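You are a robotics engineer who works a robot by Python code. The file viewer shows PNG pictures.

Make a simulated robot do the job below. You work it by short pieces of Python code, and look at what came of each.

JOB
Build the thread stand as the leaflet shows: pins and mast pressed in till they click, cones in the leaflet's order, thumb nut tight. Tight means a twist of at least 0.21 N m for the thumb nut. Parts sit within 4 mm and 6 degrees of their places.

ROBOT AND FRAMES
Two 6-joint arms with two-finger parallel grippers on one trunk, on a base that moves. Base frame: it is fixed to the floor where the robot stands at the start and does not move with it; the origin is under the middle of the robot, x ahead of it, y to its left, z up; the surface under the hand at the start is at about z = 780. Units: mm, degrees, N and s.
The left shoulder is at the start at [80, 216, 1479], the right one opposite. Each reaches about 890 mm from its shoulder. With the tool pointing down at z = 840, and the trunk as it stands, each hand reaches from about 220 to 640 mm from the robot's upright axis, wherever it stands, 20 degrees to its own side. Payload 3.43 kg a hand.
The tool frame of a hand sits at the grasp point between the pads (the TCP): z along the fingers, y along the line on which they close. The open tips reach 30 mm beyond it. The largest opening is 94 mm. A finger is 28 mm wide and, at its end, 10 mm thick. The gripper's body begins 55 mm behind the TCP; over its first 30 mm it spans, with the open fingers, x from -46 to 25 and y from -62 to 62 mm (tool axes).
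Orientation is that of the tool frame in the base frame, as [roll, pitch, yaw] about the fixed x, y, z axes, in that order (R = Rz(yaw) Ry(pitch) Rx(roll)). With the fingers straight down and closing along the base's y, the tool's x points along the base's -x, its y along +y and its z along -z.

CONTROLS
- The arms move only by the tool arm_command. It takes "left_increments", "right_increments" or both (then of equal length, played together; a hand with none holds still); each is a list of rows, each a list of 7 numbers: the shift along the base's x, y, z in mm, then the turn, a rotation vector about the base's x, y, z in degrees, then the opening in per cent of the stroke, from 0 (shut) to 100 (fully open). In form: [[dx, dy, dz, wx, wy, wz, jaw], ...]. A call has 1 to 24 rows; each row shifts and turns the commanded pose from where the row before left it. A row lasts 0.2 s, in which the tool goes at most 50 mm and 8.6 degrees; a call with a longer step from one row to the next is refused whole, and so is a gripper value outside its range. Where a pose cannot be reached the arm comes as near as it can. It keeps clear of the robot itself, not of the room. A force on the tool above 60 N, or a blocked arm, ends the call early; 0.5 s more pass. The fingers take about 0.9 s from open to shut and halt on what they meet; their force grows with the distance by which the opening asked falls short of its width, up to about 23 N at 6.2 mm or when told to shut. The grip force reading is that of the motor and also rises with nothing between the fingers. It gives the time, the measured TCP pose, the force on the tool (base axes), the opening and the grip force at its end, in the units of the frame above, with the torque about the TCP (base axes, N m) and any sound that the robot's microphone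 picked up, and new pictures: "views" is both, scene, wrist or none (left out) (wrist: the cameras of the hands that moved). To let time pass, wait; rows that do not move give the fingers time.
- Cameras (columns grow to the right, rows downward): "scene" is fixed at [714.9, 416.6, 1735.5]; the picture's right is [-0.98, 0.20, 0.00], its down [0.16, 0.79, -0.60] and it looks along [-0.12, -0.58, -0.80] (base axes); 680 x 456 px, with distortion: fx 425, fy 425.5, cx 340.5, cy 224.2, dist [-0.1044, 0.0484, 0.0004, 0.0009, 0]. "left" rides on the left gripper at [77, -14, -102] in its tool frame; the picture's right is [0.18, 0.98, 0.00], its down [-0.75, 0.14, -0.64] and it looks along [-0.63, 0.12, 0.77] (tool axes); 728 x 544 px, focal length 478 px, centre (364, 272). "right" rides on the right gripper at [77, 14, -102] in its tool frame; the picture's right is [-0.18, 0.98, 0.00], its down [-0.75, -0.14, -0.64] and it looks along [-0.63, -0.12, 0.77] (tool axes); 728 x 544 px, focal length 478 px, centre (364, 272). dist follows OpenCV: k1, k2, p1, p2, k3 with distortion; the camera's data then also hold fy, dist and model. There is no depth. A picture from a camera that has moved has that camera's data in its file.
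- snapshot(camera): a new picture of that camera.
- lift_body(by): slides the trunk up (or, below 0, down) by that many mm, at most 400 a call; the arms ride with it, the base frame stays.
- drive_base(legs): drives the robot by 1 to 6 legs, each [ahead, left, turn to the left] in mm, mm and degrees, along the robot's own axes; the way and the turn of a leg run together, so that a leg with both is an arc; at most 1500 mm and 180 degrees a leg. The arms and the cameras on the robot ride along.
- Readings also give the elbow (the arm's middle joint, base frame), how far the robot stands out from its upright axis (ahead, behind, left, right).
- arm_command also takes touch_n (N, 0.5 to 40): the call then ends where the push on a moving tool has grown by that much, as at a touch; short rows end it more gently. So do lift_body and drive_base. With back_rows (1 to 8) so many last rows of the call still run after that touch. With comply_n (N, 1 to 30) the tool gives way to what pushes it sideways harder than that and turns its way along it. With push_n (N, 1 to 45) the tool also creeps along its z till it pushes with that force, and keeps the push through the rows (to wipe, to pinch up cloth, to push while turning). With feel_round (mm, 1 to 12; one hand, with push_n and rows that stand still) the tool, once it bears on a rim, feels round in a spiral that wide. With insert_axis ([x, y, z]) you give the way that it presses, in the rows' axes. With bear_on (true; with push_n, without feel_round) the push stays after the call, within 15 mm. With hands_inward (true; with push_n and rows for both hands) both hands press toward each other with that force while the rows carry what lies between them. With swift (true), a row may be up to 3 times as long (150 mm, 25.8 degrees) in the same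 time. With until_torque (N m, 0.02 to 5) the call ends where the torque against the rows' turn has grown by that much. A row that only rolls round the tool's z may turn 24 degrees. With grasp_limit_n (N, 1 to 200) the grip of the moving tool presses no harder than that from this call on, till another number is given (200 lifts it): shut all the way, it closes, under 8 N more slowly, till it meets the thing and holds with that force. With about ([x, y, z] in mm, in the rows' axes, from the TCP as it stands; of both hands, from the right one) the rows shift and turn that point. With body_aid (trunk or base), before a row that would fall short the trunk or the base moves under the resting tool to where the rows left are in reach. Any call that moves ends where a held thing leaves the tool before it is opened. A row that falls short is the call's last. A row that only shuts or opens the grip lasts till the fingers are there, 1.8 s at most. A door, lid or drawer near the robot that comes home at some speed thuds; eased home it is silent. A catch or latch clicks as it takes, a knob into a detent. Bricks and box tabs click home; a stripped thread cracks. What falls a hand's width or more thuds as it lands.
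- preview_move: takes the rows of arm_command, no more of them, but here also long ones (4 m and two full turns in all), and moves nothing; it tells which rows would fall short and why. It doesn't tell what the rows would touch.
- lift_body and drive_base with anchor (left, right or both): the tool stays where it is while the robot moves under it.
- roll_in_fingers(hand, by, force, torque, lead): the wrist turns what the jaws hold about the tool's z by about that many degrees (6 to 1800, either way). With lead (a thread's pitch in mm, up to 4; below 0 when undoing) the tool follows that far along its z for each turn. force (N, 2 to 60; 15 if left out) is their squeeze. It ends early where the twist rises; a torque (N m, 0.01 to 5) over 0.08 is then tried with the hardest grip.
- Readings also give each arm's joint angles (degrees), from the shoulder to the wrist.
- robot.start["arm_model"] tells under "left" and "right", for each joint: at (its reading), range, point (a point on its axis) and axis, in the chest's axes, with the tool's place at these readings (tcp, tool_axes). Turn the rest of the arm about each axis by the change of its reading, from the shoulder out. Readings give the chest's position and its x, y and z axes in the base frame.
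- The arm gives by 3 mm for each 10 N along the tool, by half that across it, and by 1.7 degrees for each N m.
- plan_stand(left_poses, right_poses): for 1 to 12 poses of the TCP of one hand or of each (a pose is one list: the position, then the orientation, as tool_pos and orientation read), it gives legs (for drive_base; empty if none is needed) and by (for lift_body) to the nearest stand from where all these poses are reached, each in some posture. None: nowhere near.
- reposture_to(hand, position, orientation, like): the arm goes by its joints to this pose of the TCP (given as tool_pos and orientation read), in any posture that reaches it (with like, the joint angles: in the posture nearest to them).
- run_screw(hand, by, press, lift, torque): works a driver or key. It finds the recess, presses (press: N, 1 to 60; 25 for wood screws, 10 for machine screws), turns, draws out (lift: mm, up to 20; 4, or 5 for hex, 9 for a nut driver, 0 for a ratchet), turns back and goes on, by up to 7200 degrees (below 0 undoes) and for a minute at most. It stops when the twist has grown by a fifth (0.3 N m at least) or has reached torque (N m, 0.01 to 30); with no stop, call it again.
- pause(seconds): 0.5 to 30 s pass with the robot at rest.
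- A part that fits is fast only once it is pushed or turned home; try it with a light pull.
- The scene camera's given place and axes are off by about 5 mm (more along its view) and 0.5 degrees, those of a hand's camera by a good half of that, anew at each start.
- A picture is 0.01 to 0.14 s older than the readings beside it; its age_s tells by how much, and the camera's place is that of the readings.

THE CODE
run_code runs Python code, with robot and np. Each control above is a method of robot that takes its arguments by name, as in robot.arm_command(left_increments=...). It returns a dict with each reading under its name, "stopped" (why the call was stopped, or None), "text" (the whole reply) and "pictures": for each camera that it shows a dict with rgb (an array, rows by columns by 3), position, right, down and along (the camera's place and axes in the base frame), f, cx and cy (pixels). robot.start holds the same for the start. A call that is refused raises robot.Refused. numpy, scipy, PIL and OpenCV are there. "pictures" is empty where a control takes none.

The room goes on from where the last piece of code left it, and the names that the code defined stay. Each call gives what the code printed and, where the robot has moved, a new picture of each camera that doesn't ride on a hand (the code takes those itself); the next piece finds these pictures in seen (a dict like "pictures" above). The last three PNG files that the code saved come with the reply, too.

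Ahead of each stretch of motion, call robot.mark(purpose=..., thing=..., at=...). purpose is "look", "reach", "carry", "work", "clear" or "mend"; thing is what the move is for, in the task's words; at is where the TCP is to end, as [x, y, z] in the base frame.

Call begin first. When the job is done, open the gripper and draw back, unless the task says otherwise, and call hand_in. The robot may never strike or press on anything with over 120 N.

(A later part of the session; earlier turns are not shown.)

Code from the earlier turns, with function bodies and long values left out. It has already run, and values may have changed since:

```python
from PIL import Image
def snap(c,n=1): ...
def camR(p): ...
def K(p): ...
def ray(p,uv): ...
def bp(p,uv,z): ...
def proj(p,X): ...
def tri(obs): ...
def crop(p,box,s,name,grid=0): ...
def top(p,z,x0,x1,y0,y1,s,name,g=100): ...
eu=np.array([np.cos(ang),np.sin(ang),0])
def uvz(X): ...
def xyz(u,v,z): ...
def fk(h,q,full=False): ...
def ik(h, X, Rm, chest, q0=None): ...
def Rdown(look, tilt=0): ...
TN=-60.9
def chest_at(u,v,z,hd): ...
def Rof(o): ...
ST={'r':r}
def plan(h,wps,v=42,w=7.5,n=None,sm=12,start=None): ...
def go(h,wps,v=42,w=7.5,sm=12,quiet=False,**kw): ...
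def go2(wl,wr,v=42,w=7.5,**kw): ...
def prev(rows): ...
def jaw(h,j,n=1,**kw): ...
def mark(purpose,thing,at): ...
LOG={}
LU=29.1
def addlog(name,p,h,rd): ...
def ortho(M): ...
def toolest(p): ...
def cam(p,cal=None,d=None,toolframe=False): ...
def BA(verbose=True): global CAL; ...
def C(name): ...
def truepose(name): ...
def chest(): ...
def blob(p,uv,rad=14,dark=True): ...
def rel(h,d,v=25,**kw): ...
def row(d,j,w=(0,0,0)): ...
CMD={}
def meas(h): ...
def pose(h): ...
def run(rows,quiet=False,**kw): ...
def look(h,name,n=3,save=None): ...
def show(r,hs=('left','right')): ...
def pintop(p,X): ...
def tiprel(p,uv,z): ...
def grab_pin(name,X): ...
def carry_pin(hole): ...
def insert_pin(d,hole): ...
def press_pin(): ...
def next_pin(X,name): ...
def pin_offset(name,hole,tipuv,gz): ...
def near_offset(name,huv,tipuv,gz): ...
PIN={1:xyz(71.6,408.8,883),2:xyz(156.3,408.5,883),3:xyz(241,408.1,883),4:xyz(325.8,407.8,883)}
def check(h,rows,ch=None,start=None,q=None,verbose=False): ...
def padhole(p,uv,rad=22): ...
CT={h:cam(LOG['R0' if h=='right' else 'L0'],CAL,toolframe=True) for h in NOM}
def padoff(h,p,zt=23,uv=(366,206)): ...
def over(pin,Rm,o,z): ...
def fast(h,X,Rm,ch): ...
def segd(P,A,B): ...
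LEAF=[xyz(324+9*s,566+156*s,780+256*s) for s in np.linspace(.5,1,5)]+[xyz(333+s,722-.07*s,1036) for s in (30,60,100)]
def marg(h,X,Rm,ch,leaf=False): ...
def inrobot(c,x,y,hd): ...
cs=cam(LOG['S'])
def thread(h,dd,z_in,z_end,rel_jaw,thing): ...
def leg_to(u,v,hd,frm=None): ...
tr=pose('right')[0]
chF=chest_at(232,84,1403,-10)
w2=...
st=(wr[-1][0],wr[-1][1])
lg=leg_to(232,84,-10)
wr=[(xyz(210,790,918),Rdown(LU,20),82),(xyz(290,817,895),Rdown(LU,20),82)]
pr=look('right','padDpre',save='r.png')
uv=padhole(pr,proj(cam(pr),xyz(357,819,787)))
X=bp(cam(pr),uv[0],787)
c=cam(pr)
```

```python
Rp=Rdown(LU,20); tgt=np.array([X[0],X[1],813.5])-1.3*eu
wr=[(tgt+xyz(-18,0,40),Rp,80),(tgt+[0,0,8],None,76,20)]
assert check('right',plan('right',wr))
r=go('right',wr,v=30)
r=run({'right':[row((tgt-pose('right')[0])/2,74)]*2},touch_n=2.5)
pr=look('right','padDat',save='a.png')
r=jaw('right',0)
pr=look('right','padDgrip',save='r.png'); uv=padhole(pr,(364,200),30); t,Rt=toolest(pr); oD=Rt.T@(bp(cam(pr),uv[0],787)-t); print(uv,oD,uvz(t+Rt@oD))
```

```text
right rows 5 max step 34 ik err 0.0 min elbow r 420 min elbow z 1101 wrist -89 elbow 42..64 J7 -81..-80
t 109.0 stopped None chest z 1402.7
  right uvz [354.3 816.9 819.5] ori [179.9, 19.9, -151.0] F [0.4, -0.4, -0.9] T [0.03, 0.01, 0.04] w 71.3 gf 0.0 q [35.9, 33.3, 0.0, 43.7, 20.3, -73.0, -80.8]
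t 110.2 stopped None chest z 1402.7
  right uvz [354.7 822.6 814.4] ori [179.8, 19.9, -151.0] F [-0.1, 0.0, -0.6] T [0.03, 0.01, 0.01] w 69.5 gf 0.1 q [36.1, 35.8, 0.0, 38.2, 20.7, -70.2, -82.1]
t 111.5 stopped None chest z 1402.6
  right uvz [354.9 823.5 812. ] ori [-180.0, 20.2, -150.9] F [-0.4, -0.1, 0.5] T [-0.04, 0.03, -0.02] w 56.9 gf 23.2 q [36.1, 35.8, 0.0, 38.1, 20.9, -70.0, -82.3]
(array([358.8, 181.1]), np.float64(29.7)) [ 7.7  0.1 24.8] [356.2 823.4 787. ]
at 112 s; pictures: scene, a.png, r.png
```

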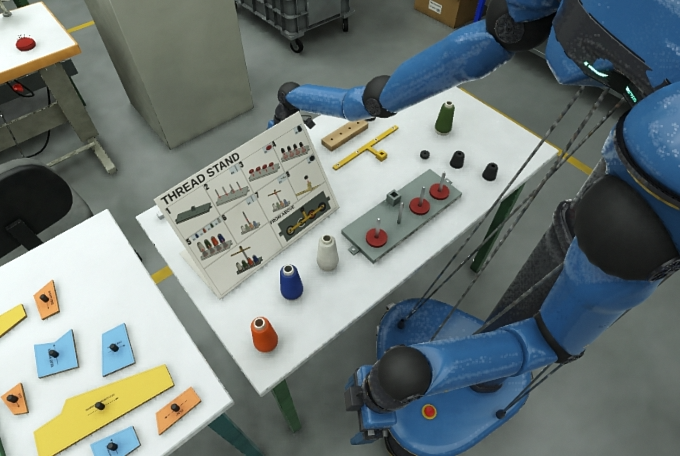

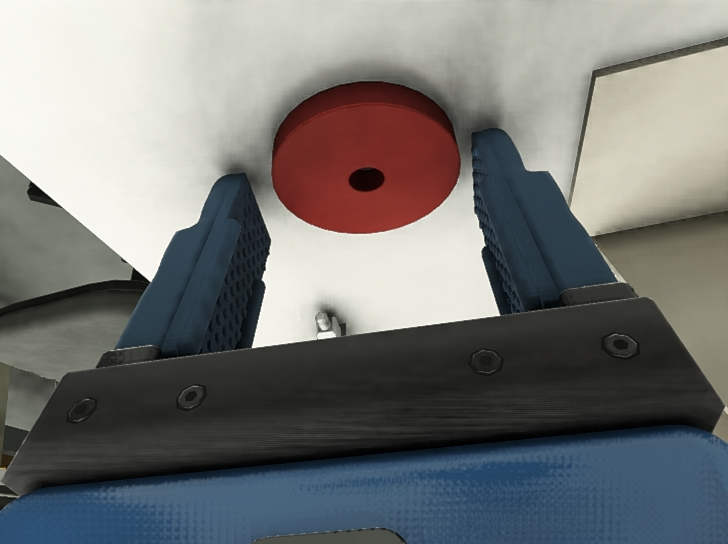

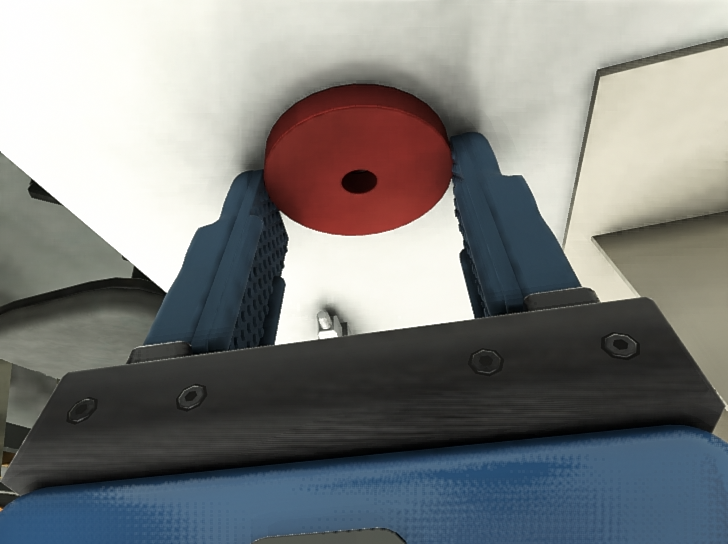

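```python
ch=chest()
for lk in (LU+60,LU+30,LU,LU-30,LU-60,LU-90,LU-120,LU-150):
    s=''
    for z in (924,830):
        Rm=Rdown(lk,20); q,e,el=ik('right',xyz(241,408,z),Rm,ch,[0,-30,0,130,0,-100,float(np.clip(-(lk+10),-150,150))]); s+=f'  {q} e{e:.0f} r{np.hypot(el[0]-ch[0],el[1]-ch[1]):.0f}'
    print(round(lk),s)
```

```text
89   [  31.9  -30.5    0.   134.8   16.4 -115.  -125.8] e8 r144  [  32.6  -29.     0.   117.5   15.  -101.8 -130.9] e0 r144
59   [  39.3  -34.8    0.   137.2   19.9 -108.2 -103.6] e0 r118  [  39.3  -34.1    0.   120.    18.9  -92.6 -109.2] e0 r119
29   [ 40.6 -41.8   0.  140.   19.8 -94.4 -78.1] e0 r113  [ 40.6 -39.9   0.  122.3  20.  -79.6 -83.4] e0 r112
-1   [ 28.8 -48.1   0.  141.8  12.6 -78.  -39.4] e0 r167  [ 28.8 -45.    0.  123.8  13.7 -63.6 -42.9] e0 r161
-31   [ -0.3 -49.3   0.  142.   -7.2 -74.1  21.5] e0 r276  [ -0.4 -45.9   0.  124.1  -8.  -59.6  23.6] e0 r267
-61   [-18.5 -44.    0.  140.7 -18.6 -89.2  67.9] e0 r317  [-18.5 -41.7   0.  122.9 -19.3 -74.6  73. ] e0 r309
-91   [ -20.2  -36.9    0.   138.2  -20.3 -104.2   96. ] e0 r297  [-20.2 -35.9   0.  120.8 -19.6 -88.8 101.6] e0 r293
-121   [ -14.6  -30.7    0.   135.3  -18.  -115.   118.8] e1 r264  [-14.7 -30.5   0.  118.3 -16.5 -99.2 124. ] e0 r263
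at 112 s; pictures: none, as the robot has not moved
```

```python
def over3(pin,Rm,o,z): X=pin-Rm@np.array(o); return np.array([X[0],X[1],z])
tr=pose('right')[0]; Rq=Rdown(TN-15,20); e=over3(PIN[3],Rq,oD,923)
wr=[(tr+xyz(-8,0,32),Rdown(LU,20),0,22),(xyz(295,815,892),None,0),(xyz(215,770,915),Rdown(LU-22,20),0),(xyz(222,620,922),Rdown(TN+25,20),0),(xyz(270,500,926),Rdown(TN-5,20),0),(xyz(265,440,926),Rq,0,25),(e,Rq,0,15)]
rows=plan('right',wr); ok=check('right',rows,verbose=True)
```

```text
[351.7 822.1 824.9] [ 36.4  33.7   0.   43.9  20.3 -73.7 -81.1] 0.0 442
    [342.7 821.5 847.2] [ 37.3  31.3   0.   52.2  19.8 -79.5 -79.9] 0.0 432
    [314.2 817.6 874.5] [ 40.3  28.2   0.   62.4  19.7 -87.1 -80.3] 0.0 419
    [284.7 809.1 894.7] [ 43.3  24.8   0.   71.4  19.7 -92.5 -78.6] 0.0 405
    [257.5 793.9 902.8] [ 46.1  20.2   0.   80.1  19.4 -94.7 -72.9] 0.0 381
    [230.3 778.5 910.6] [ 49.   16.1   0.   87.5  19.  -96.4 -67.5] 0.0 360
    [215.8 758.4 915.5] [ 50.4  11.6   0.   94.5  18.2 -97.  -61.1] 0.0 335
    [216.8 732.4 916.8] [ 49.6   6.4   0.  101.6  16.7 -96.3 -53. ] 0.0 303
    [218.  706.2 918. ] [ 48.5   1.3   0.  107.9  14.8 -95.3 -44.7] 0.0 272
    [219.2 680.1 919.2] [ 47.   -3.7   0.  113.5  12.4 -93.9 -36.3] 0.0 242
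    [220.4 654.  920.4] [ 45.   -8.5   0.  118.6   9.7 -92.4 -27.5] 0.0 214
    [221.9 627.8 921.6] [ 42.3 -13.3   0.  123.    6.5 -90.8 -18.1] 0.0 189
    [230.4 599.1 922.7] [ 37.1 -18.    0.  127.    2.3 -89.2  -6.2] 0.0 170
    [242.4 569.1 923.7] [ 29.6 -22.3   0.  130.2  -2.9 -88.2   8. ] 0.0 165
    [254.3 539.2 924.7] [ 20.3 -25.6   0.  132.6  -8.4 -88.7  24. ] 0.0 176
    [266.  509.3 925.7] [  9.7 -27.9   0.  134.1 -13.6 -91.4  41.3] 0.0 200
    [268.6 482.8 926. ] [  1.5 -30.1   0.  135.4 -16.6 -93.8  53.9] 0.0 223
    [266.5 457.9 926. ] [ -6.  -32.4   0.  136.5 -18.6 -96.1  65. ] 0.0 247
    [262.4 436.9 925.7] [-12.5 -34.4   0.  137.4 -19.7 -98.1  74.2] 0.0 269
    [253.8 424.5 924.6] [-15.7 -37.    0.  138.3 -19.9 -97.6  77.7] 0.0 285
    [245.1 412.3 923.5] [-19.4 -39.4   0.  139.1 -20.1 -97.3  81.7] 0.0 303
    [241.2 406.9 923. ] [-21.3 -40.5   0.  139.4 -20.1 -97.2  83.8] 0.0 312
right rows 22 max step 40 ik err 0.0 min elbow r 165 min elbow z 1039 wrist -98 elbow 44..139 J7 -81..84
at 112 s; pictures: none, as the robot has not moved
```

```python
wr=[(tr+xyz(-8,0,32),Rdown(LU,20),0,22),(xyz(290,817,893),Rdown(LU-5,20),0),(xyz(185,780,915),Rdown(LU-50,20),0),(xyz(222,665,922),Rdown(TN-10,20),0),(xyz(280,545,926),Rq,0),(xyz(272,450,926),Rq,0),(e,Rq,0,22)]
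rows=plan('right',wr,w=8.2); ok=check('right',rows); print(max(np.linalg.norm(np.array(rows)[:,3:6],axis=1)))
if ok:
    mark('carry','red pad',over3(PIN[3],Rq,oD,830))
    r=run({'right':rows})
    pr=look('right','padDhov',save='r.png'); print(proj(cam(pr),[PIN[3]-[0,0,89.5],PIN[2],PIN[4]]),padhole(pr,(359,181),30))
else: check('right',rows,verbose=True)
```

```text
right rows 24 max step 41 ik err 0.0 min elbow r 194 min elbow z 1039 wrist -98 elbow 44..139 J7 -81..84
8.096551257881414
t 116.7 stopped None chest z 1402.7
  right uvz [240.4 410.1 928. ] ori [-179.9, 20.0, 104.2] F [-0.7, -0.3, 0.4] T [0.0, -0.02, 0.01] w 56.9 gf 23.4 q [-19.3, -40.2, 0.0, 140.1, -20.1, -97.5, 81.4]
[[342.  -22.4]
 [153.4 212.1]
 [645.2  11.5]] (array([359. , 180.3]), np.float64(29.8))
at 117 s; pictures: scene, r.png
```

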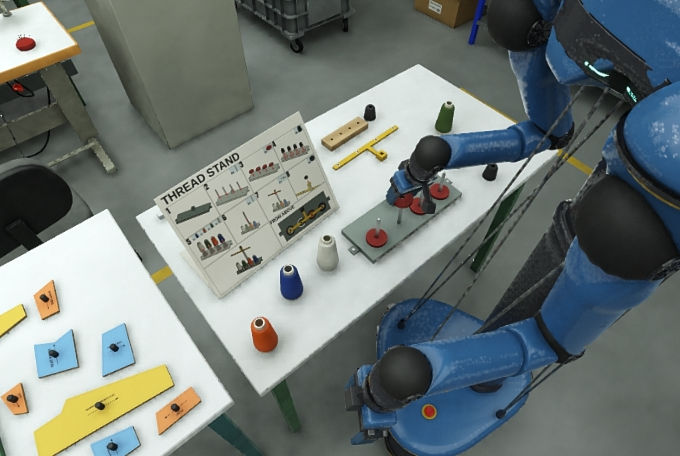

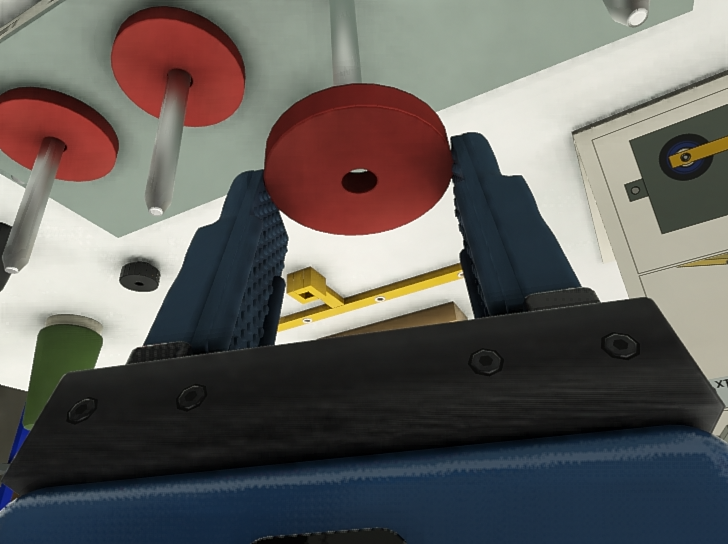

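```python
t,Rt=toolest(pr); c=cam(pr); A=bp(c,(156.5,211),883.5); B=bp(c,(638,16.5),883.5); Hh=t+Rt@oD
print(uvz(A),uvz(B),uvz(bp(c,(11.5,270),883.5)),'hole',uvz(Hh),'cmd-meas',uvz(e-t)); dd=((A+B)/2-Hh)*[1,1,0]; print(uvz(dd))
r=run({'right':[row(dd*.6+[0,0,-4],0),row(dd*.4+[0,0,-3],0)]})
pr=look('right','padDhov2',save='r.png'); t,Rt=toolest(pr); print(uvz(t+Rt@oD)); print(proj(cam(pr),[PIN[3],PIN[2],PIN[4]]))
```

```text
[158.3 408.1 883.5] [323.9 408.  883.5] [ 74.7 408.4 883.5] hole [240.5 411.1 901.6] cmd-meas [ 0.5 -3.  -4.5]
[ 0.7 -3.   0. ]
t 117.6 stopped None chest z 1402.7
  right uvz [242.6 405.3 917.7] ori [-179.9, 20.0, 104.3] F [-0.8, -0.3, -0.1] T [0.01, 0.0, 0.02] w 56.9 gf 23.0 q [-21.5, -40.1, 0.0, 138.4, -20.1, -96.7, 84.0]
[242.6 407.1 892.2]
[[353.9 162.7]
 [152.9 239.4]
 [648.4  50.6]]
at 118 s; pictures: scene, r.png
```

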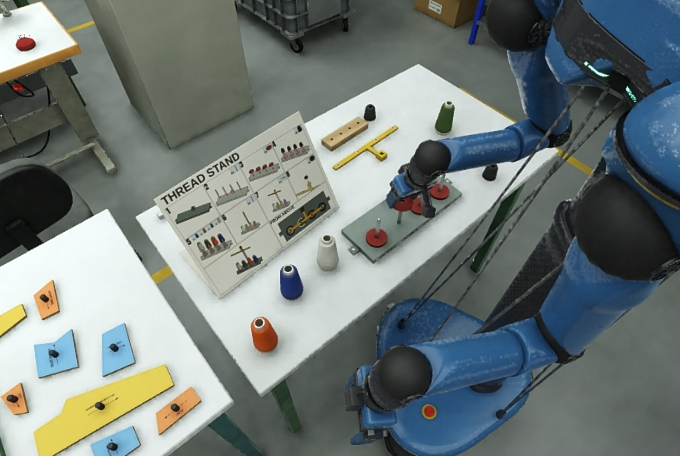

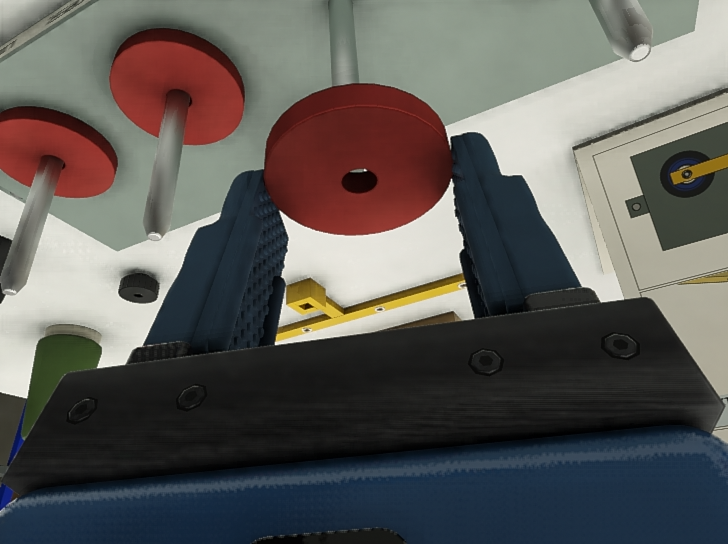

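```python
c=cam(pr); A=bp(c,(155,236.5),883.5); B=bp(c,(639.5,52.5),883.5); Hh=t+Rt@oD; dd=((A+B)/2-Hh)*[1,1,0]; print(uvz(dd))
def thread(h,dd,z_in,z_end,rel_jaw,thing,dz0=-2):
    z=pose(h)[0][2]
    r=run({h:[row(dd+[0,0,dz0],0)]+[row([0,0,(z_in-z-dz0)/3],0)]*3},touch_n=3.5)
    if r['stopped']: return False
    z=pose(h)[0][2]
    r=run({h:[row([0,0,(z_end-z)*f],0) for f in (.15,.22,.22,.2,.14,.07)]})
    if r['stopped'] or r[h+'_contact_force'][2]>8: return False
    mark('clear',thing,pose(h)[0]+[0,0,90])
    r=jaw(h,rel_jaw); CMD.pop(h); return True
print(thread('right',dd,903,834,74,'red pad',dz0=0))
pr=look('right','padDrel',save='r.png')
```

```text
[-1.4 -0.2  0. ]
t 118.8 stopped None chest z 1402.7
  right uvz [240.9 406.6 901.8] ori [-179.8, 20.0, 104.3] F [-0.5, -0.1, 0.2] T [0.02, 0.02, 0.02] w 56.9 gf 23.1 q [-21.3, -40.5, 0.0, 135.7, -20.0, -93.8, 84.9]
t 120.2 stopped None chest z 1402.6
  right uvz [240.2 406.1 833.1] ori [-179.8, 20.0, 104.3] F [0.3, 0.5, 0.2] T [-0.02, 0.04, 0.03] w 56.9 gf 23.1 q [-21.1, -39.0, 0.0, 122.6, -20.1, -82.9, 88.6]
t 121.0 stopped None chest z 1402.7
  right uvz [240.4 406.1 833.2] ori [-179.8, 20.0, 104.3] F [0.2, -1.1, -0.8] T [-0.01, 0.0, -0.02] w 69.9 gf 0.0 q [-21.1, -39.0, 0.0, 122.7, -20.1, -82.9, 88.6]
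True
at 121 s; pictures: scene, r.png
```

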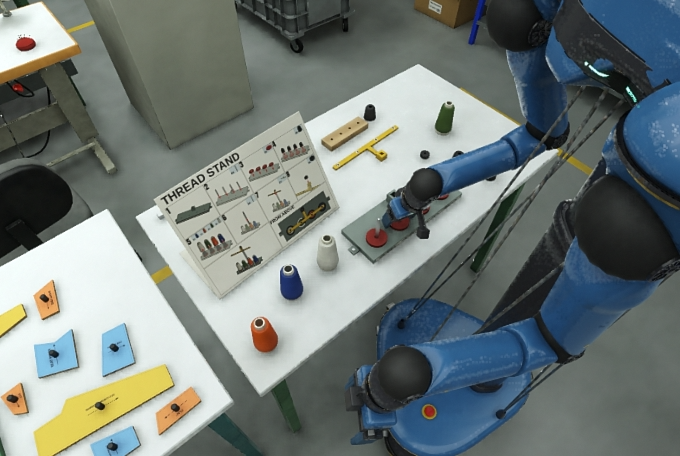

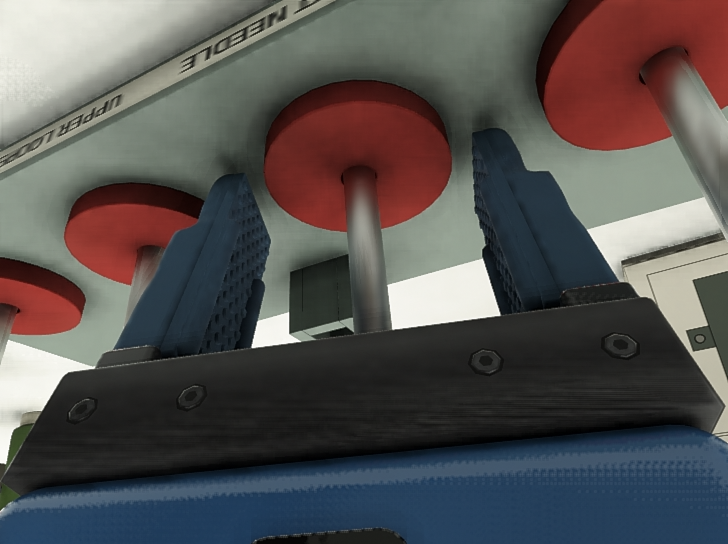

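```python
tr=pose('right')[0]; holdD=xyz(257.8,795.3,822.4); Rh=Rdown(TN+10)
wr=[(np.array([tr[0],tr[1],926]),Rq,70),(xyz(272,470,928),Rdown(TN-8,12),66),(xyz(268,580,922),Rdown(TN,2),62),(xyz(255,750,900),Rh,62),(np.array([holdD[0],holdD[1],882]),Rh,62,25)]
rows=plan('right',wr); ok=check('right',rows)
if ok:
    mark('reach','cone holder',[holdD[0],holdD[1],824])
    r=run({'right':rows})
    pr=look('right','holdDpre',save='r.png'); uv=blob(pr,proj(cam(pr),holdD),rad=22); X=bp(cam(pr),uv[0],822.4); print(uv,uvz(X))
else: check('right',rows,verbose=True)
```

```text
right rows 14 max step 41 ik err 0.0 min elbow r 191 min elbow z 1039 wrist -110 elbow 72..139 J7 2..88
t 124.3 stopped None chest z 1402.7
  right uvz [256.7 794.8 884.9] ori [-180.0, 0.2, 129.0] F [-0.7, 0.3, -0.3] T [0.0, -0.01, 0.0] w 58.8 gf 0.0 q [38.2, 24.3, 0.0, 72.7, -0.1, -96.8, 2.2]
((np.float64(363.3902821316614), np.float64(148.3166144200627)), np.float64(28.501347854812654)) [257.5 794.5 822.4]
at 124 s; pictures: scene, r.png
```

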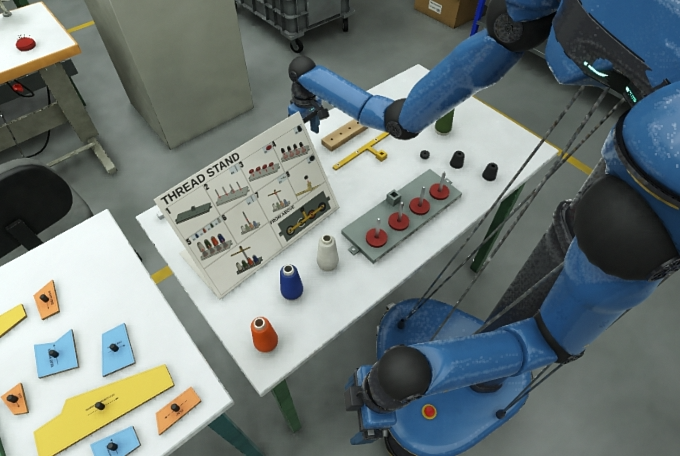

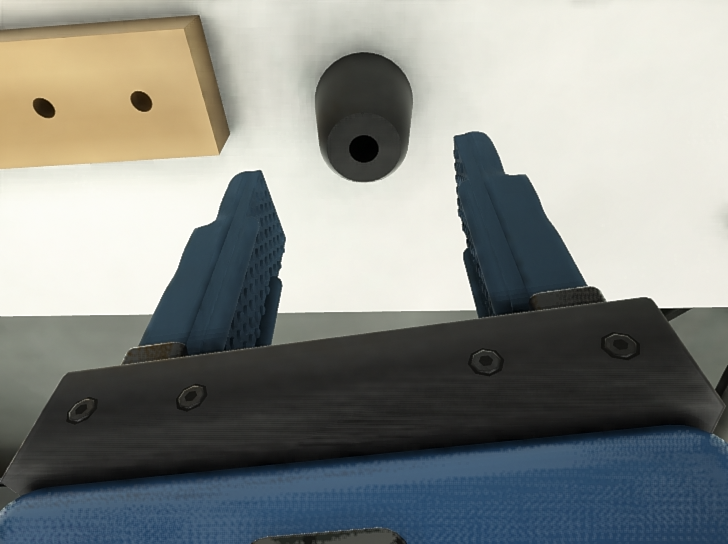

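```python
def grab_holder(X,Rm,name,h='right'):
    tgt=np.array([X[0],X[1],824.])
    r=go(h,[(tgt+[0,0,18],Rm,58),(tgt,None,52,16)],v=28,quiet=True)
    r=jaw(h,0); assert 30<r[h+'_gripper_width']<40
    p=look(h,name); t,Rt=toolest(p); uv=blob(p,proj(cam(p),X),rad=26); o=Rt.T@(bp(cam(p),uv[0],822.4)-t); print('top hole',np.array(uv[0]),round(uv[1],1),o)
    return o,t[2],np.array(uv[0])
oH,gz,huv=grab_holder(X,Rh,'holdDgrip'); Image.fromarray(LOG['holdDgrip']['rgb']).save('a.png')
tr=pose('right')[0]; Rp=Rdown(TN+20); e=over(PIN[4],Rp,oH,gz-780+891)
wr=[(tr+xyz(0,-5,40),Rh,0,28),(xyz(250,690,900),None,0),(xyz(275,560,925),None,0),(xyz(315,445,e[2]+1),Rp,0),(e,Rp,0,22)]
rows=plan('right',wr); ok=check('right',rows)
if ok:
    mark('carry','cone holder',over(PIN[4],Rp,oH,gz+22))
    r=run({'right':rows})
    pr=look('right','holdDhov',save='r.png'); print(proj(cam(pr),[PIN[4]-[0,0,82],PIN[3]]),blob(pr,huv,26))
else: check('right',rows,verbose=True)
```

```text
t 126.5 stopped None chest z 1402.6
  right uvz [258.3 794.5 824.1] ori [-179.8, 0.0, 129.1] F [0.6, -0.6, -0.4] T [-0.01, -0.01, 0.05] w 39.5 gf 22.9 q [38.2, 25.5, 0.0, 59.7, -0.2, -85.2, 2.2]
top hole [362.9 252.1] 35.4 [-1.5 -0.3  1.1]
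right rows 13 max step 42 ik err 0.0 min elbow r 201 min elbow z 1039 wrist -113 elbow 64..135 J7 2..39
t 129.5 stopped None chest z 1402.7
  right uvz [325.2 405.9 935.6] ori [179.9, -0.3, 139.0] F [0.4, -0.2, -0.3] T [-0.02, 0.04, 0.03] w 39.5 gf 23.7 q [-8.7, -22.8, 0.0, 135.2, 0.2, -112.4, 39.2]
[[361.9  89. ]
 [117.8 131.4]] ((np.float64(362.8459979736576), np.float64(252.2158054711246)), np.float64(35.449787455690135))
at 130 s; pictures: scene, a.png, r.png
```

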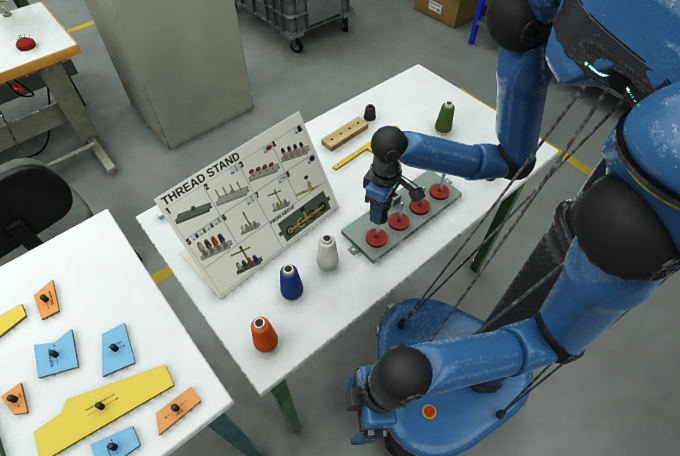

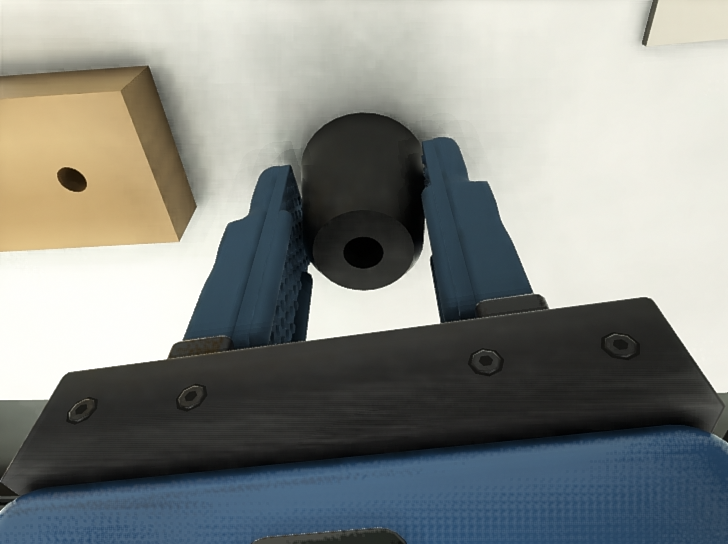

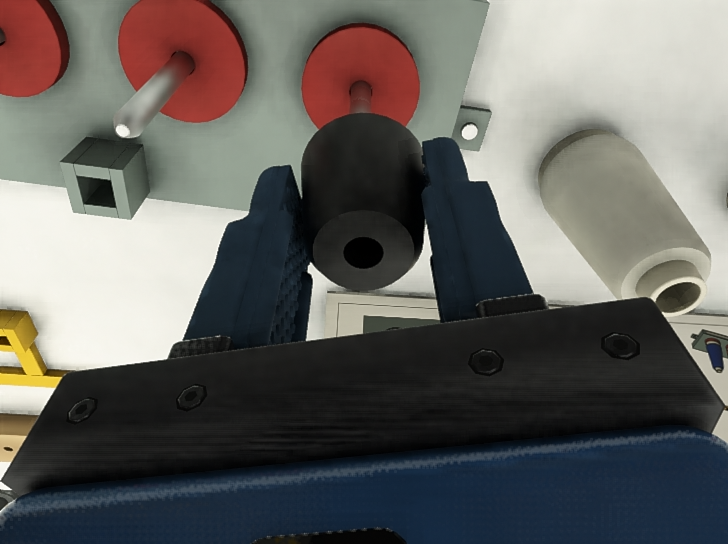

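```python
for k in PIN: PIN[k][2]=881
def holder_off(p,o,k,nbs,base=None):
    t,Rt=toolest(p); c=cam(p); E=[bp(c,uv,881)+PIN[k]-PIN[kn] for kn,uv in nbs.items()]
    if base: E.append(bp(c,base,801.6))
    Hh=t+Rt@np.array([o[0],o[1],44.]); dd=(np.mean(E,0)-Hh)*[1,1,0]; print([uvz(x) for x in E],'holder',uvz(Hh),'dd',uvz(dd),'cmd-meas',uvz(pose(p['hand'])[0]-t)); return dd
dd=holder_off(pr,oH,4,{3:(122.5,130.5)},(361,91))
print(thread('right',dd,gz+92,gz+23,56,'cone holder',dz0=-5))
pr=look('right','holdDrel',save='r.png')
```

```text
[array([326.6, 408.2, 881. ]), array([325.5, 408.6, 801.6])] holder [326.3 407.8 891.1] dd [-0.3  0.6  0. ] cmd-meas [-0.6 -0.3 -0.2]
t 130.8 stopped stopped in row 4 (right hand): the force on the tool changed by as much as was asked; the commanded pose now lies on the row's line, as far along as the tool got chest z 1402.6
  right uvz [328.2 407.4 927. ] ori [179.8, -0.3, 139.0] F [0.5, -0.2, 1.6] T [0.01, 0.03, -0.01] w 39.5 gf 23.2 q [-8.6, -23.0, 0.0, 133.6, 0.3, -110.6, 39.1]
  > stopped in row 4 (right hand): the force on the tool changed by as much as was asked; the commanded pose now lies on the row's line, as far along as the tool got
False
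at 131 s; pictures: scene, r.png
```

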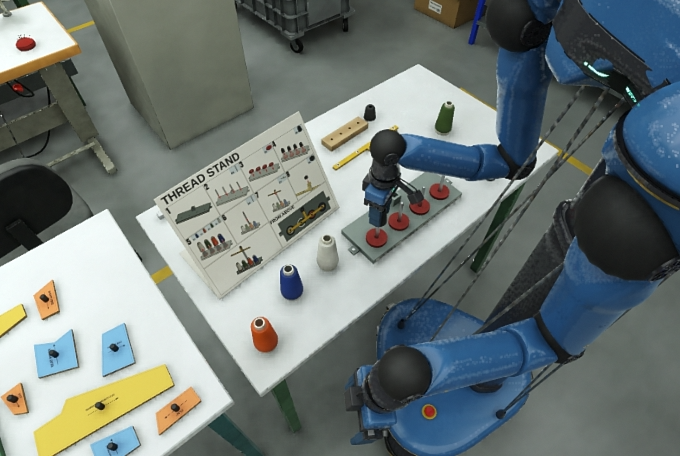

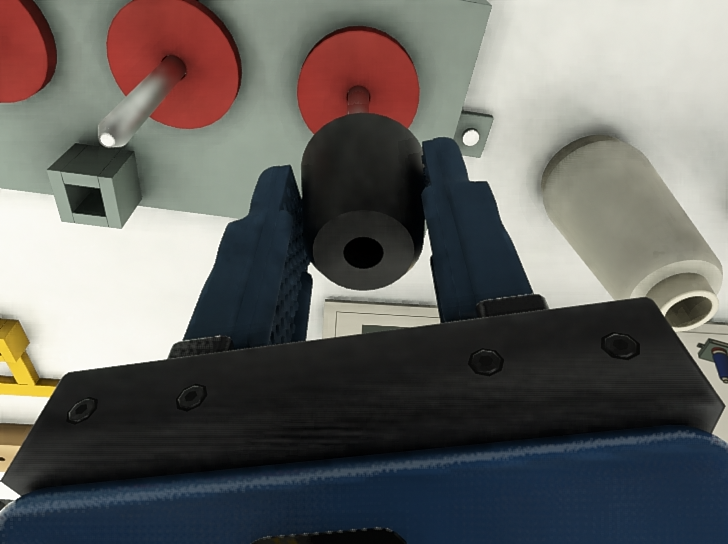

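```python
crop(pr,(60,40,440,300),4,'a.png',20)
for k in PIN: PIN[k][2]=883
def holder_off(p,o,k,nbs,base=None):
    t,Rt=toolest(p); c=cam(p); E=[bp(c,uv,883)+PIN[k]-PIN[kn] for kn,uv in nbs.items()]
    if base: E.append(bp(c,base,801.6))
    Hh=t+Rt@np.array([o[0],o[1],44.]); dd=(np.mean(E,0)-Hh)*[1,1,0]; print([uvz(x) for x in E],'holder',uvz(Hh),'dd',uvz(dd),'cmd-meas',uvz(pose(p['hand'])[0]-t)); return dd
dd=holder_off(pr,oH,4,{3:(107.5,139.5)},(358.5,96.5))
print('bottom near edge',bp(CT['right'],(363,112.8),44.),blob(pr,huv,26))
```

```text
[array([326.5, 407.2, 883. ]), array([324.9, 408.8, 801.6])] holder [326.9 408.1 882.6] dd [-1.2 -0.1  0. ] cmd-meas [1.5 0.6 0.4]
bottom near edge [21.  4. 44.] ((np.float64(362.8643724696356), np.float64(252.18724696356276)), np.float64(35.467741261579384))
at 131 s; pictures: a.png
```

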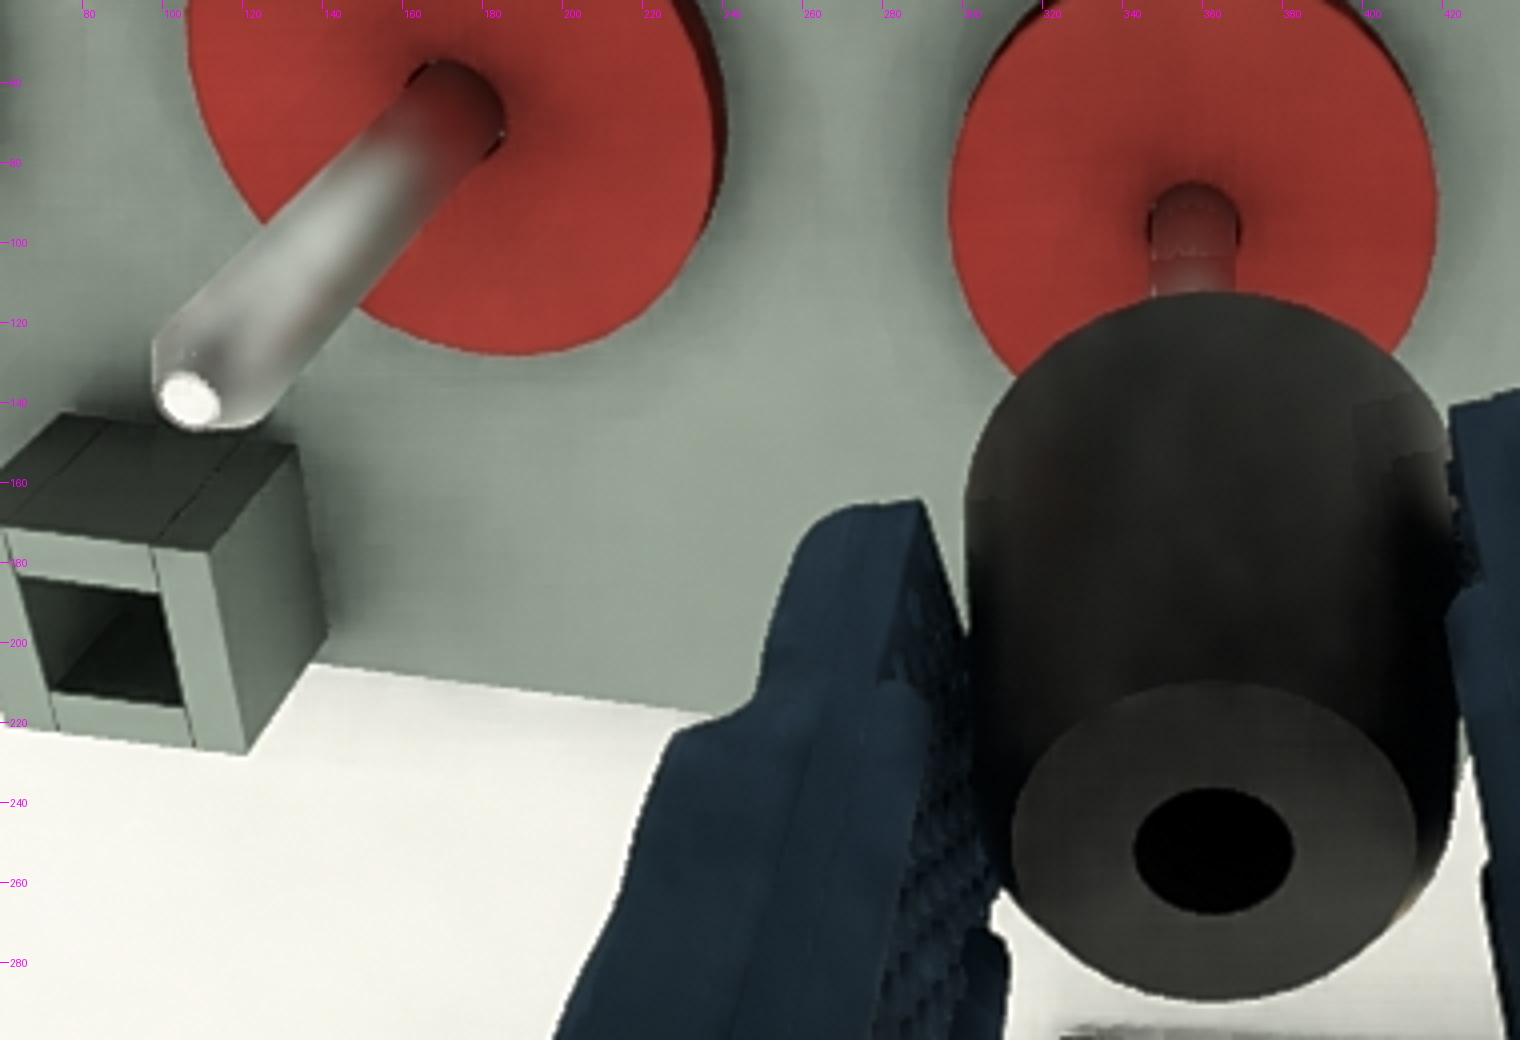

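```python
print(thread('right',xyz(-1.9,0.7,0),gz+92,gz+23,56,'cone holder',dz0=1))
pr=look('right','holdDrel',save='r.png')
```

```text
t 132.1 stopped None chest z 1402.7
  right uvz [324.7 407.1 914. ] ori [179.9, -0.3, 139.0] F [0.0, 1.2, -0.4] T [0.01, -0.01, -0.01] w 39.5 gf 22.7 q [-8.2, -23.7, 0.0, 131.8, 0.2, -108.2, 38.7]
t 133.7 stopped None chest z 1403.1
  right uvz [324.  406.7 850.5] ori [180.0, 0.0, 138.9] F [1.2, -2.3, 9.9] T [-0.09, 0.06, 0.04] w 39.5 gf 23.1 q [-8.6, -24.8, 0.0, 120.7, 0.0, -95.9, 39.0]
False
at 134 s; pictures: scene, r.png
```

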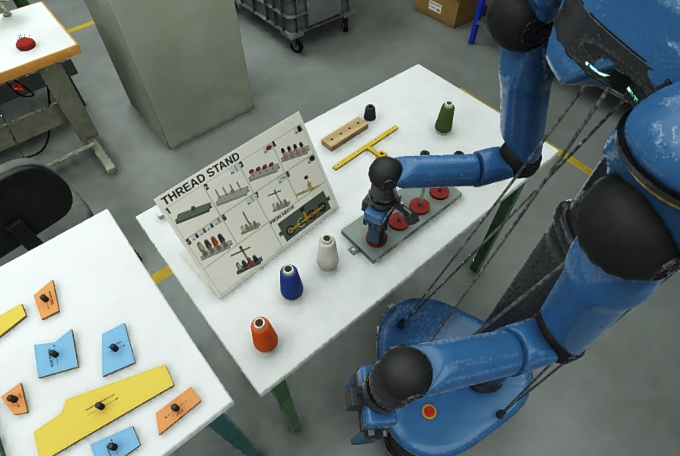

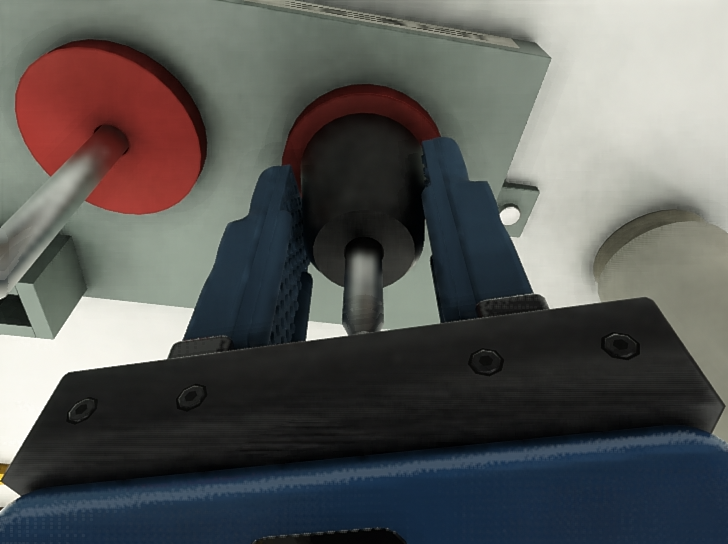

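```python
mark('clear','cone holder',pose('right')[0]+[0,0,78])
r=run({'right':[row([0,0,1.5],30),row([0,0,1.5],56)]}); 
p0=LOG['holdDrel']; pr=look('right','holdDrel2',save='r.png'); crop(pr,(260,60,470,340),4,'a.png',20); crop(p0,(260,60,470,340),4,'b.png',20)
print(uvz(toolest(p0)[0]),uvz(toolest(pr)[0]))
```

```text
t 134.6 stopped None chest z 1403.5
  right uvz [324.1 406.8 850.6] ori [180.0, -0.1, 138.9] F [-0.1, -0.3, -0.2] T [0.01, 0.01, -0.01] w 52.8 gf 0.1 q [-8.5, -24.9, 0.0, 120.8, 0.1, -96.0, 38.9]
[323.8 406.6 849.6] [323.8 406.7 849.7]
at 135 s; pictures: scene, r.png, a.png, b.png
```

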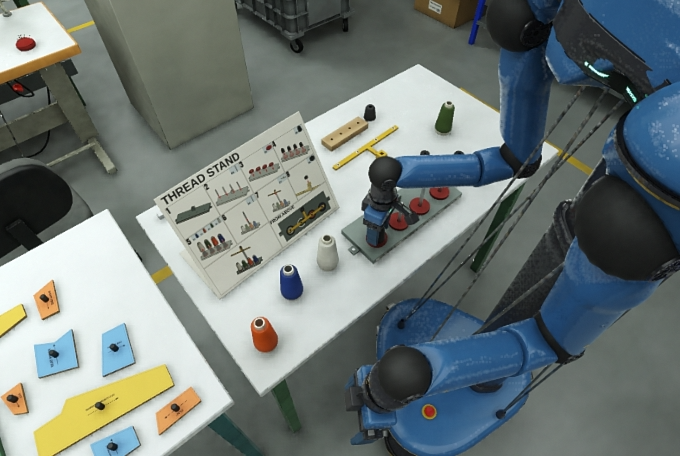

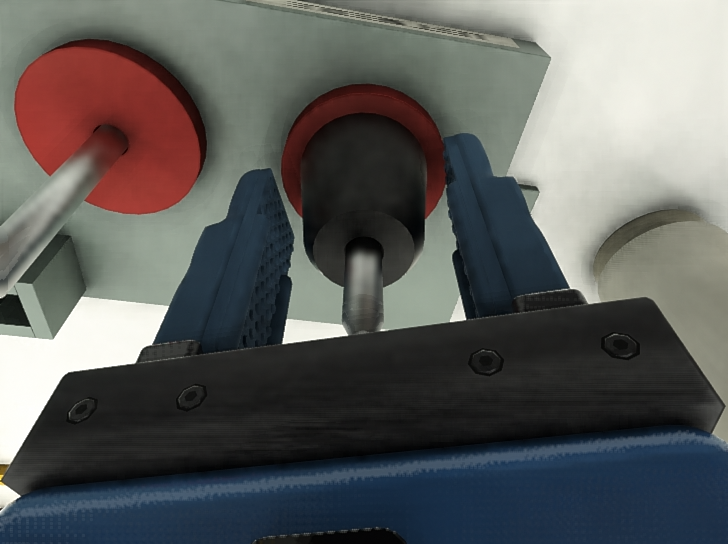

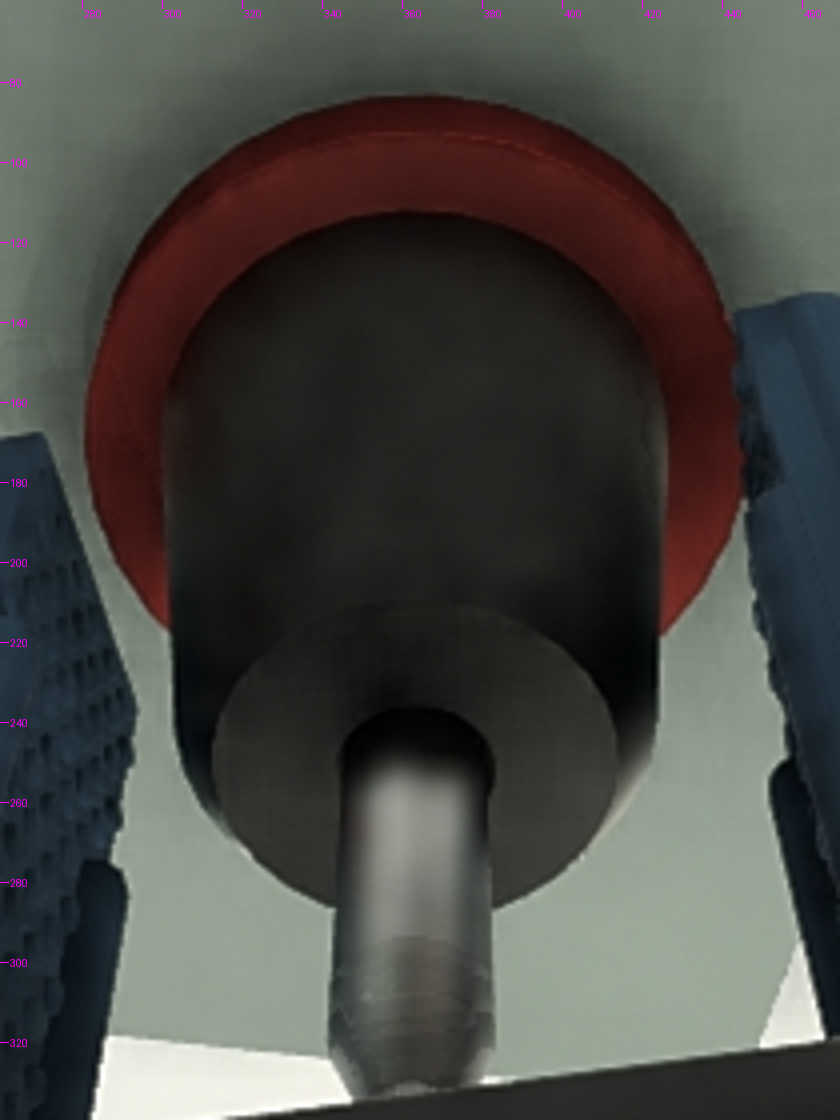

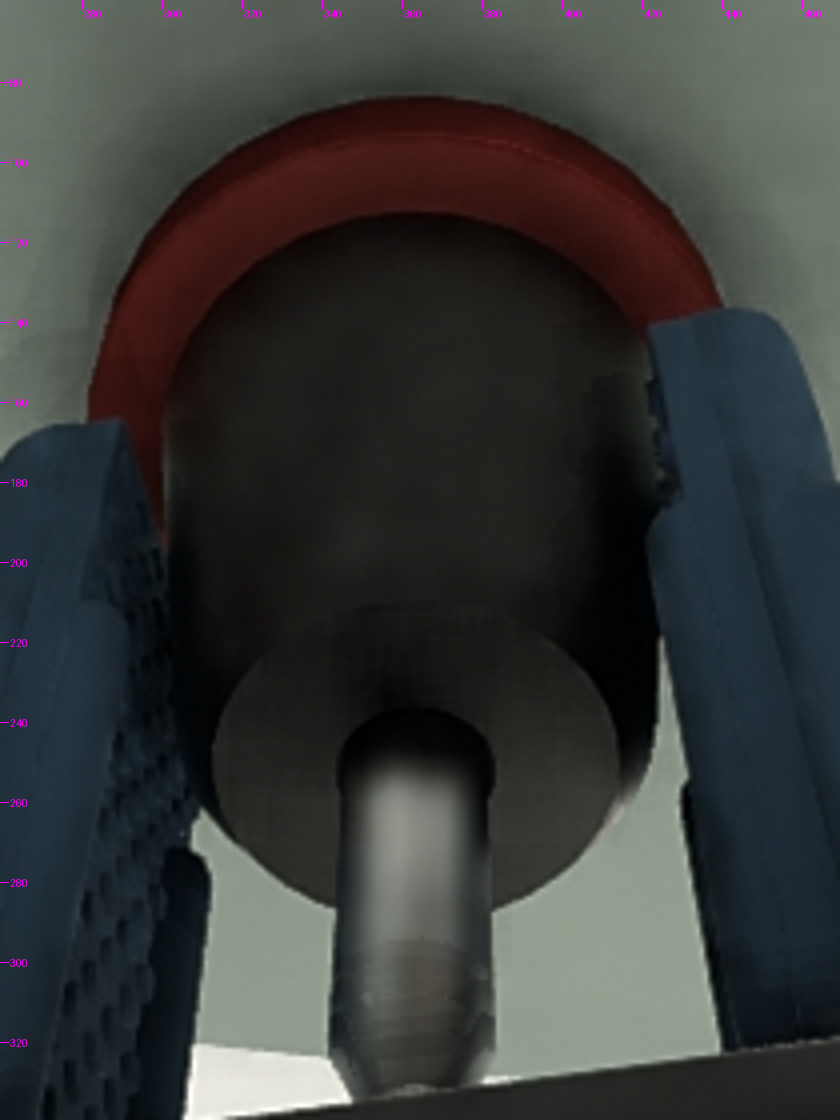

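```python
CMD.clear(); tr=pose('right')[0]; holdA=xyz(-20.6,807.5,823.5); Rh=Rdown(TN-35)
wr=[(np.array([tr[0],tr[1],927]),Rp,58),(xyz(270,565,922),Rdown(TN),60),(xyz(130,700,905),Rdown(TN-20),60),(xyz(0,795,895),Rh,60),(np.array([holdA[0],holdA[1],880]),Rh,60,22)]
rows=plan('right',wr); ok=check('right',rows)
if ok:
    mark('reach','cone holder',[holdA[0],holdA[1],824])
    r=run({'right':rows})
    pr=look('right','holdApre',save='r.png'); uv=blob(pr,proj(cam(pr),holdA),rad=22); X=bp(cam(pr),uv[0],823.5); print(uv,uvz(X))
else: check('right',rows,verbose=True)
```

```text
right rows 17 max step 41 ik err 0.0 min elbow r 199 min elbow z 1040 wrist -112 elbow 62..133 J7 16..39
t 138.5 stopped None chest z 1403.5
  right uvz [-20.9 807.7 878.1] ori [-180.0, 0.0, 84.2] F [-0.3, 0.4, 0.1] T [-0.02, 0.02, -0.01] w 56.3 gf 0.1 q [69.3, 30.6, 0.0, 61.2, 0.0, -91.8, 15.9]
((np.float64(362.36646884272994), np.float64(151.2759643916914)), np.float64(29.294426998176625)) [-18.9 806.2 823.5]
at 138 s; pictures: scene, r.png
```

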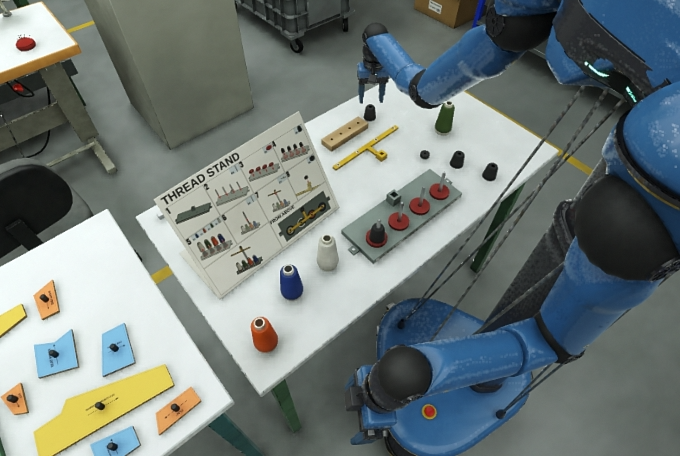

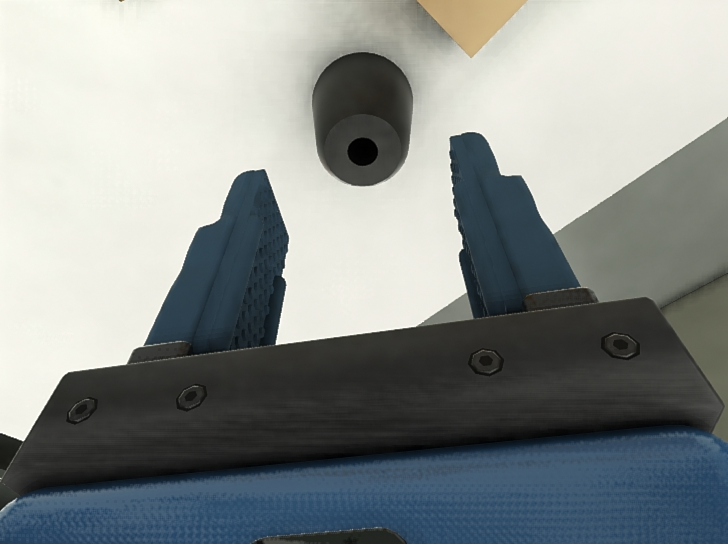

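```python
def grab_holder(X,Rm,name,h='right'):
    tgt=np.array([X[0],X[1],824.])
    r=go(h,[(tgt+[0,0,18],Rm,58),(tgt,None,54,16)],v=28,quiet=True)
    r=jaw(h,0); assert 30<r[h+'_gripper_width']<44
    p=look(h,name); t,Rt=toolest(p); uv=blob(p,proj(cam(p),X),rad=26); o=Rt.T@(bp(cam(p),uv[0],823.8)-t); print('top hole',np.array(uv[0]),round(uv[1],1),o)
    return o,t[2],np.array(uv[0])
oH,gz,huv=grab_holder(X,Rh,'holdAgrip')
mark('carry','cone holder',over(PIN[3],Rdown(TN+10),oH,gz+27))
ST['r']=robot.lift_body(by=92); CMD.clear(); show(ST['r'])
wr=[(xyz(150,610,940),Rdown(TN-10),0)]
rows=plan('right',wr); assert check('right',rows)
for f in (0,.25,.5,.75,1):
    o=fast('right',wr[0][0],wr[0][1],chest_at(228-98*f,86-16*f,chest()[2],-10.5-50.5*f)); print({k:round(float(o[k])) for k in('L','r','q4','bend','q1')})
r=run({'right':rows})
lg=leg_to(130,70,-61); print(lg)
ST['r']=robot.drive_base(legs=[lg],anchor='right'); CMD.clear(); show(ST['r']); print(uvz(chest()[:3]),chest()[3])
```

```text
t 140.7 stopped None chest z 1403.6
  right uvz [-20.6 807.9 822.5] ori [-179.9, -0.1, 84.2] F [0.3, -0.4, -0.8] T [0.0, -0.02, 0.03] w 38.7 gf 22.1 q [69.2, 32.8, 0.0, 47.2, -0.1, -80.2, 16.1]
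top hole [362.2 250.1] 35.9 [ 1.3  0.  -1.7]
t 142.4 stopped None chest z 1493.9
  left uvz [ 677.5   86.5 1035.9] ori [-179.9, 15.2, 174.5] F [-0.6, 0.4, -0.5] T [0.01, 0.0, -0.02] w 84.5 gf 0.1 q [17.0, -18.9, 0.0, 132.6, 3.2, -98.8, -11.0]
  right uvz [-19.9 808.6 913.8] ori [-179.9, -0.1, 84.2] F [-0.5, 1.1, -0.3] T [-0.05, 0.02, 0.0] w 38.7 gf 23.0 q [69.1, 32.7, 0.0, 47.5, -0.1, -80.3, 16.1]
right rows 8 max step 38 ik err 0.0 min elbow r 218 min elbow z 1130 wrist -99 elbow 56..107 J7 9..15
{'L': 465, 'r': 218, 'q4': 107, 'bend': 99, 'q1': -51}
{'L': 487, 'r': 245, 'q4': 102, 'bend': 99, 'q1': -26}
{'L': 524, 'r': 269, 'q4': 93, 'bend': 98, 'q1': -5}
{'L': 572, 'r': 282, 'q4': 79, 'bend': 95, 'q1': 12}
{'L': 624, 'r': 287, 'q4': 61, 'bend': 89, 'q1': 27}
t 144.6 stopped None chest z 1493.9
  right uvz [153.3 610.8 938.7] ori [179.7, 0.0, 109.0] F [0.6, -0.8, -0.6] T [-0.02, 0.01, -0.01] w 38.6 gf 22.9 q [50.5, -7.7, 0.0, 106.6, 0.3, -98.8, 10.0]
[-58.438526352949445, -84.5787900899227, -50.43173358481118]
t 152.3 stopped None chest z 1494.7
  left uvz [ 415.3  418.4 1035.6] ori [-179.9, 15.3, 124.1] F [-0.4, -0.5, 0.6] T [0.02, -0.01, -0.01] w 84.5 gf 0.1 q [17.0, -18.8, 0.0, 132.7, 3.2, -98.9, -11.0]
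  right uvz [150.6 609.6 937.9] ori [-180.0, 0.4, 108.8] F [0.4, 0.3, -0.2] T [-0.01, 0.03, 0.0] w 38.6 gf 23.2 q [-27.4, 27.8, 0.0, 60.1, -0.1, -87.5, 37.6]
[ 129.2   68.3 1494.7] -61.0845278917886
at 152 s; pictures: scene
```

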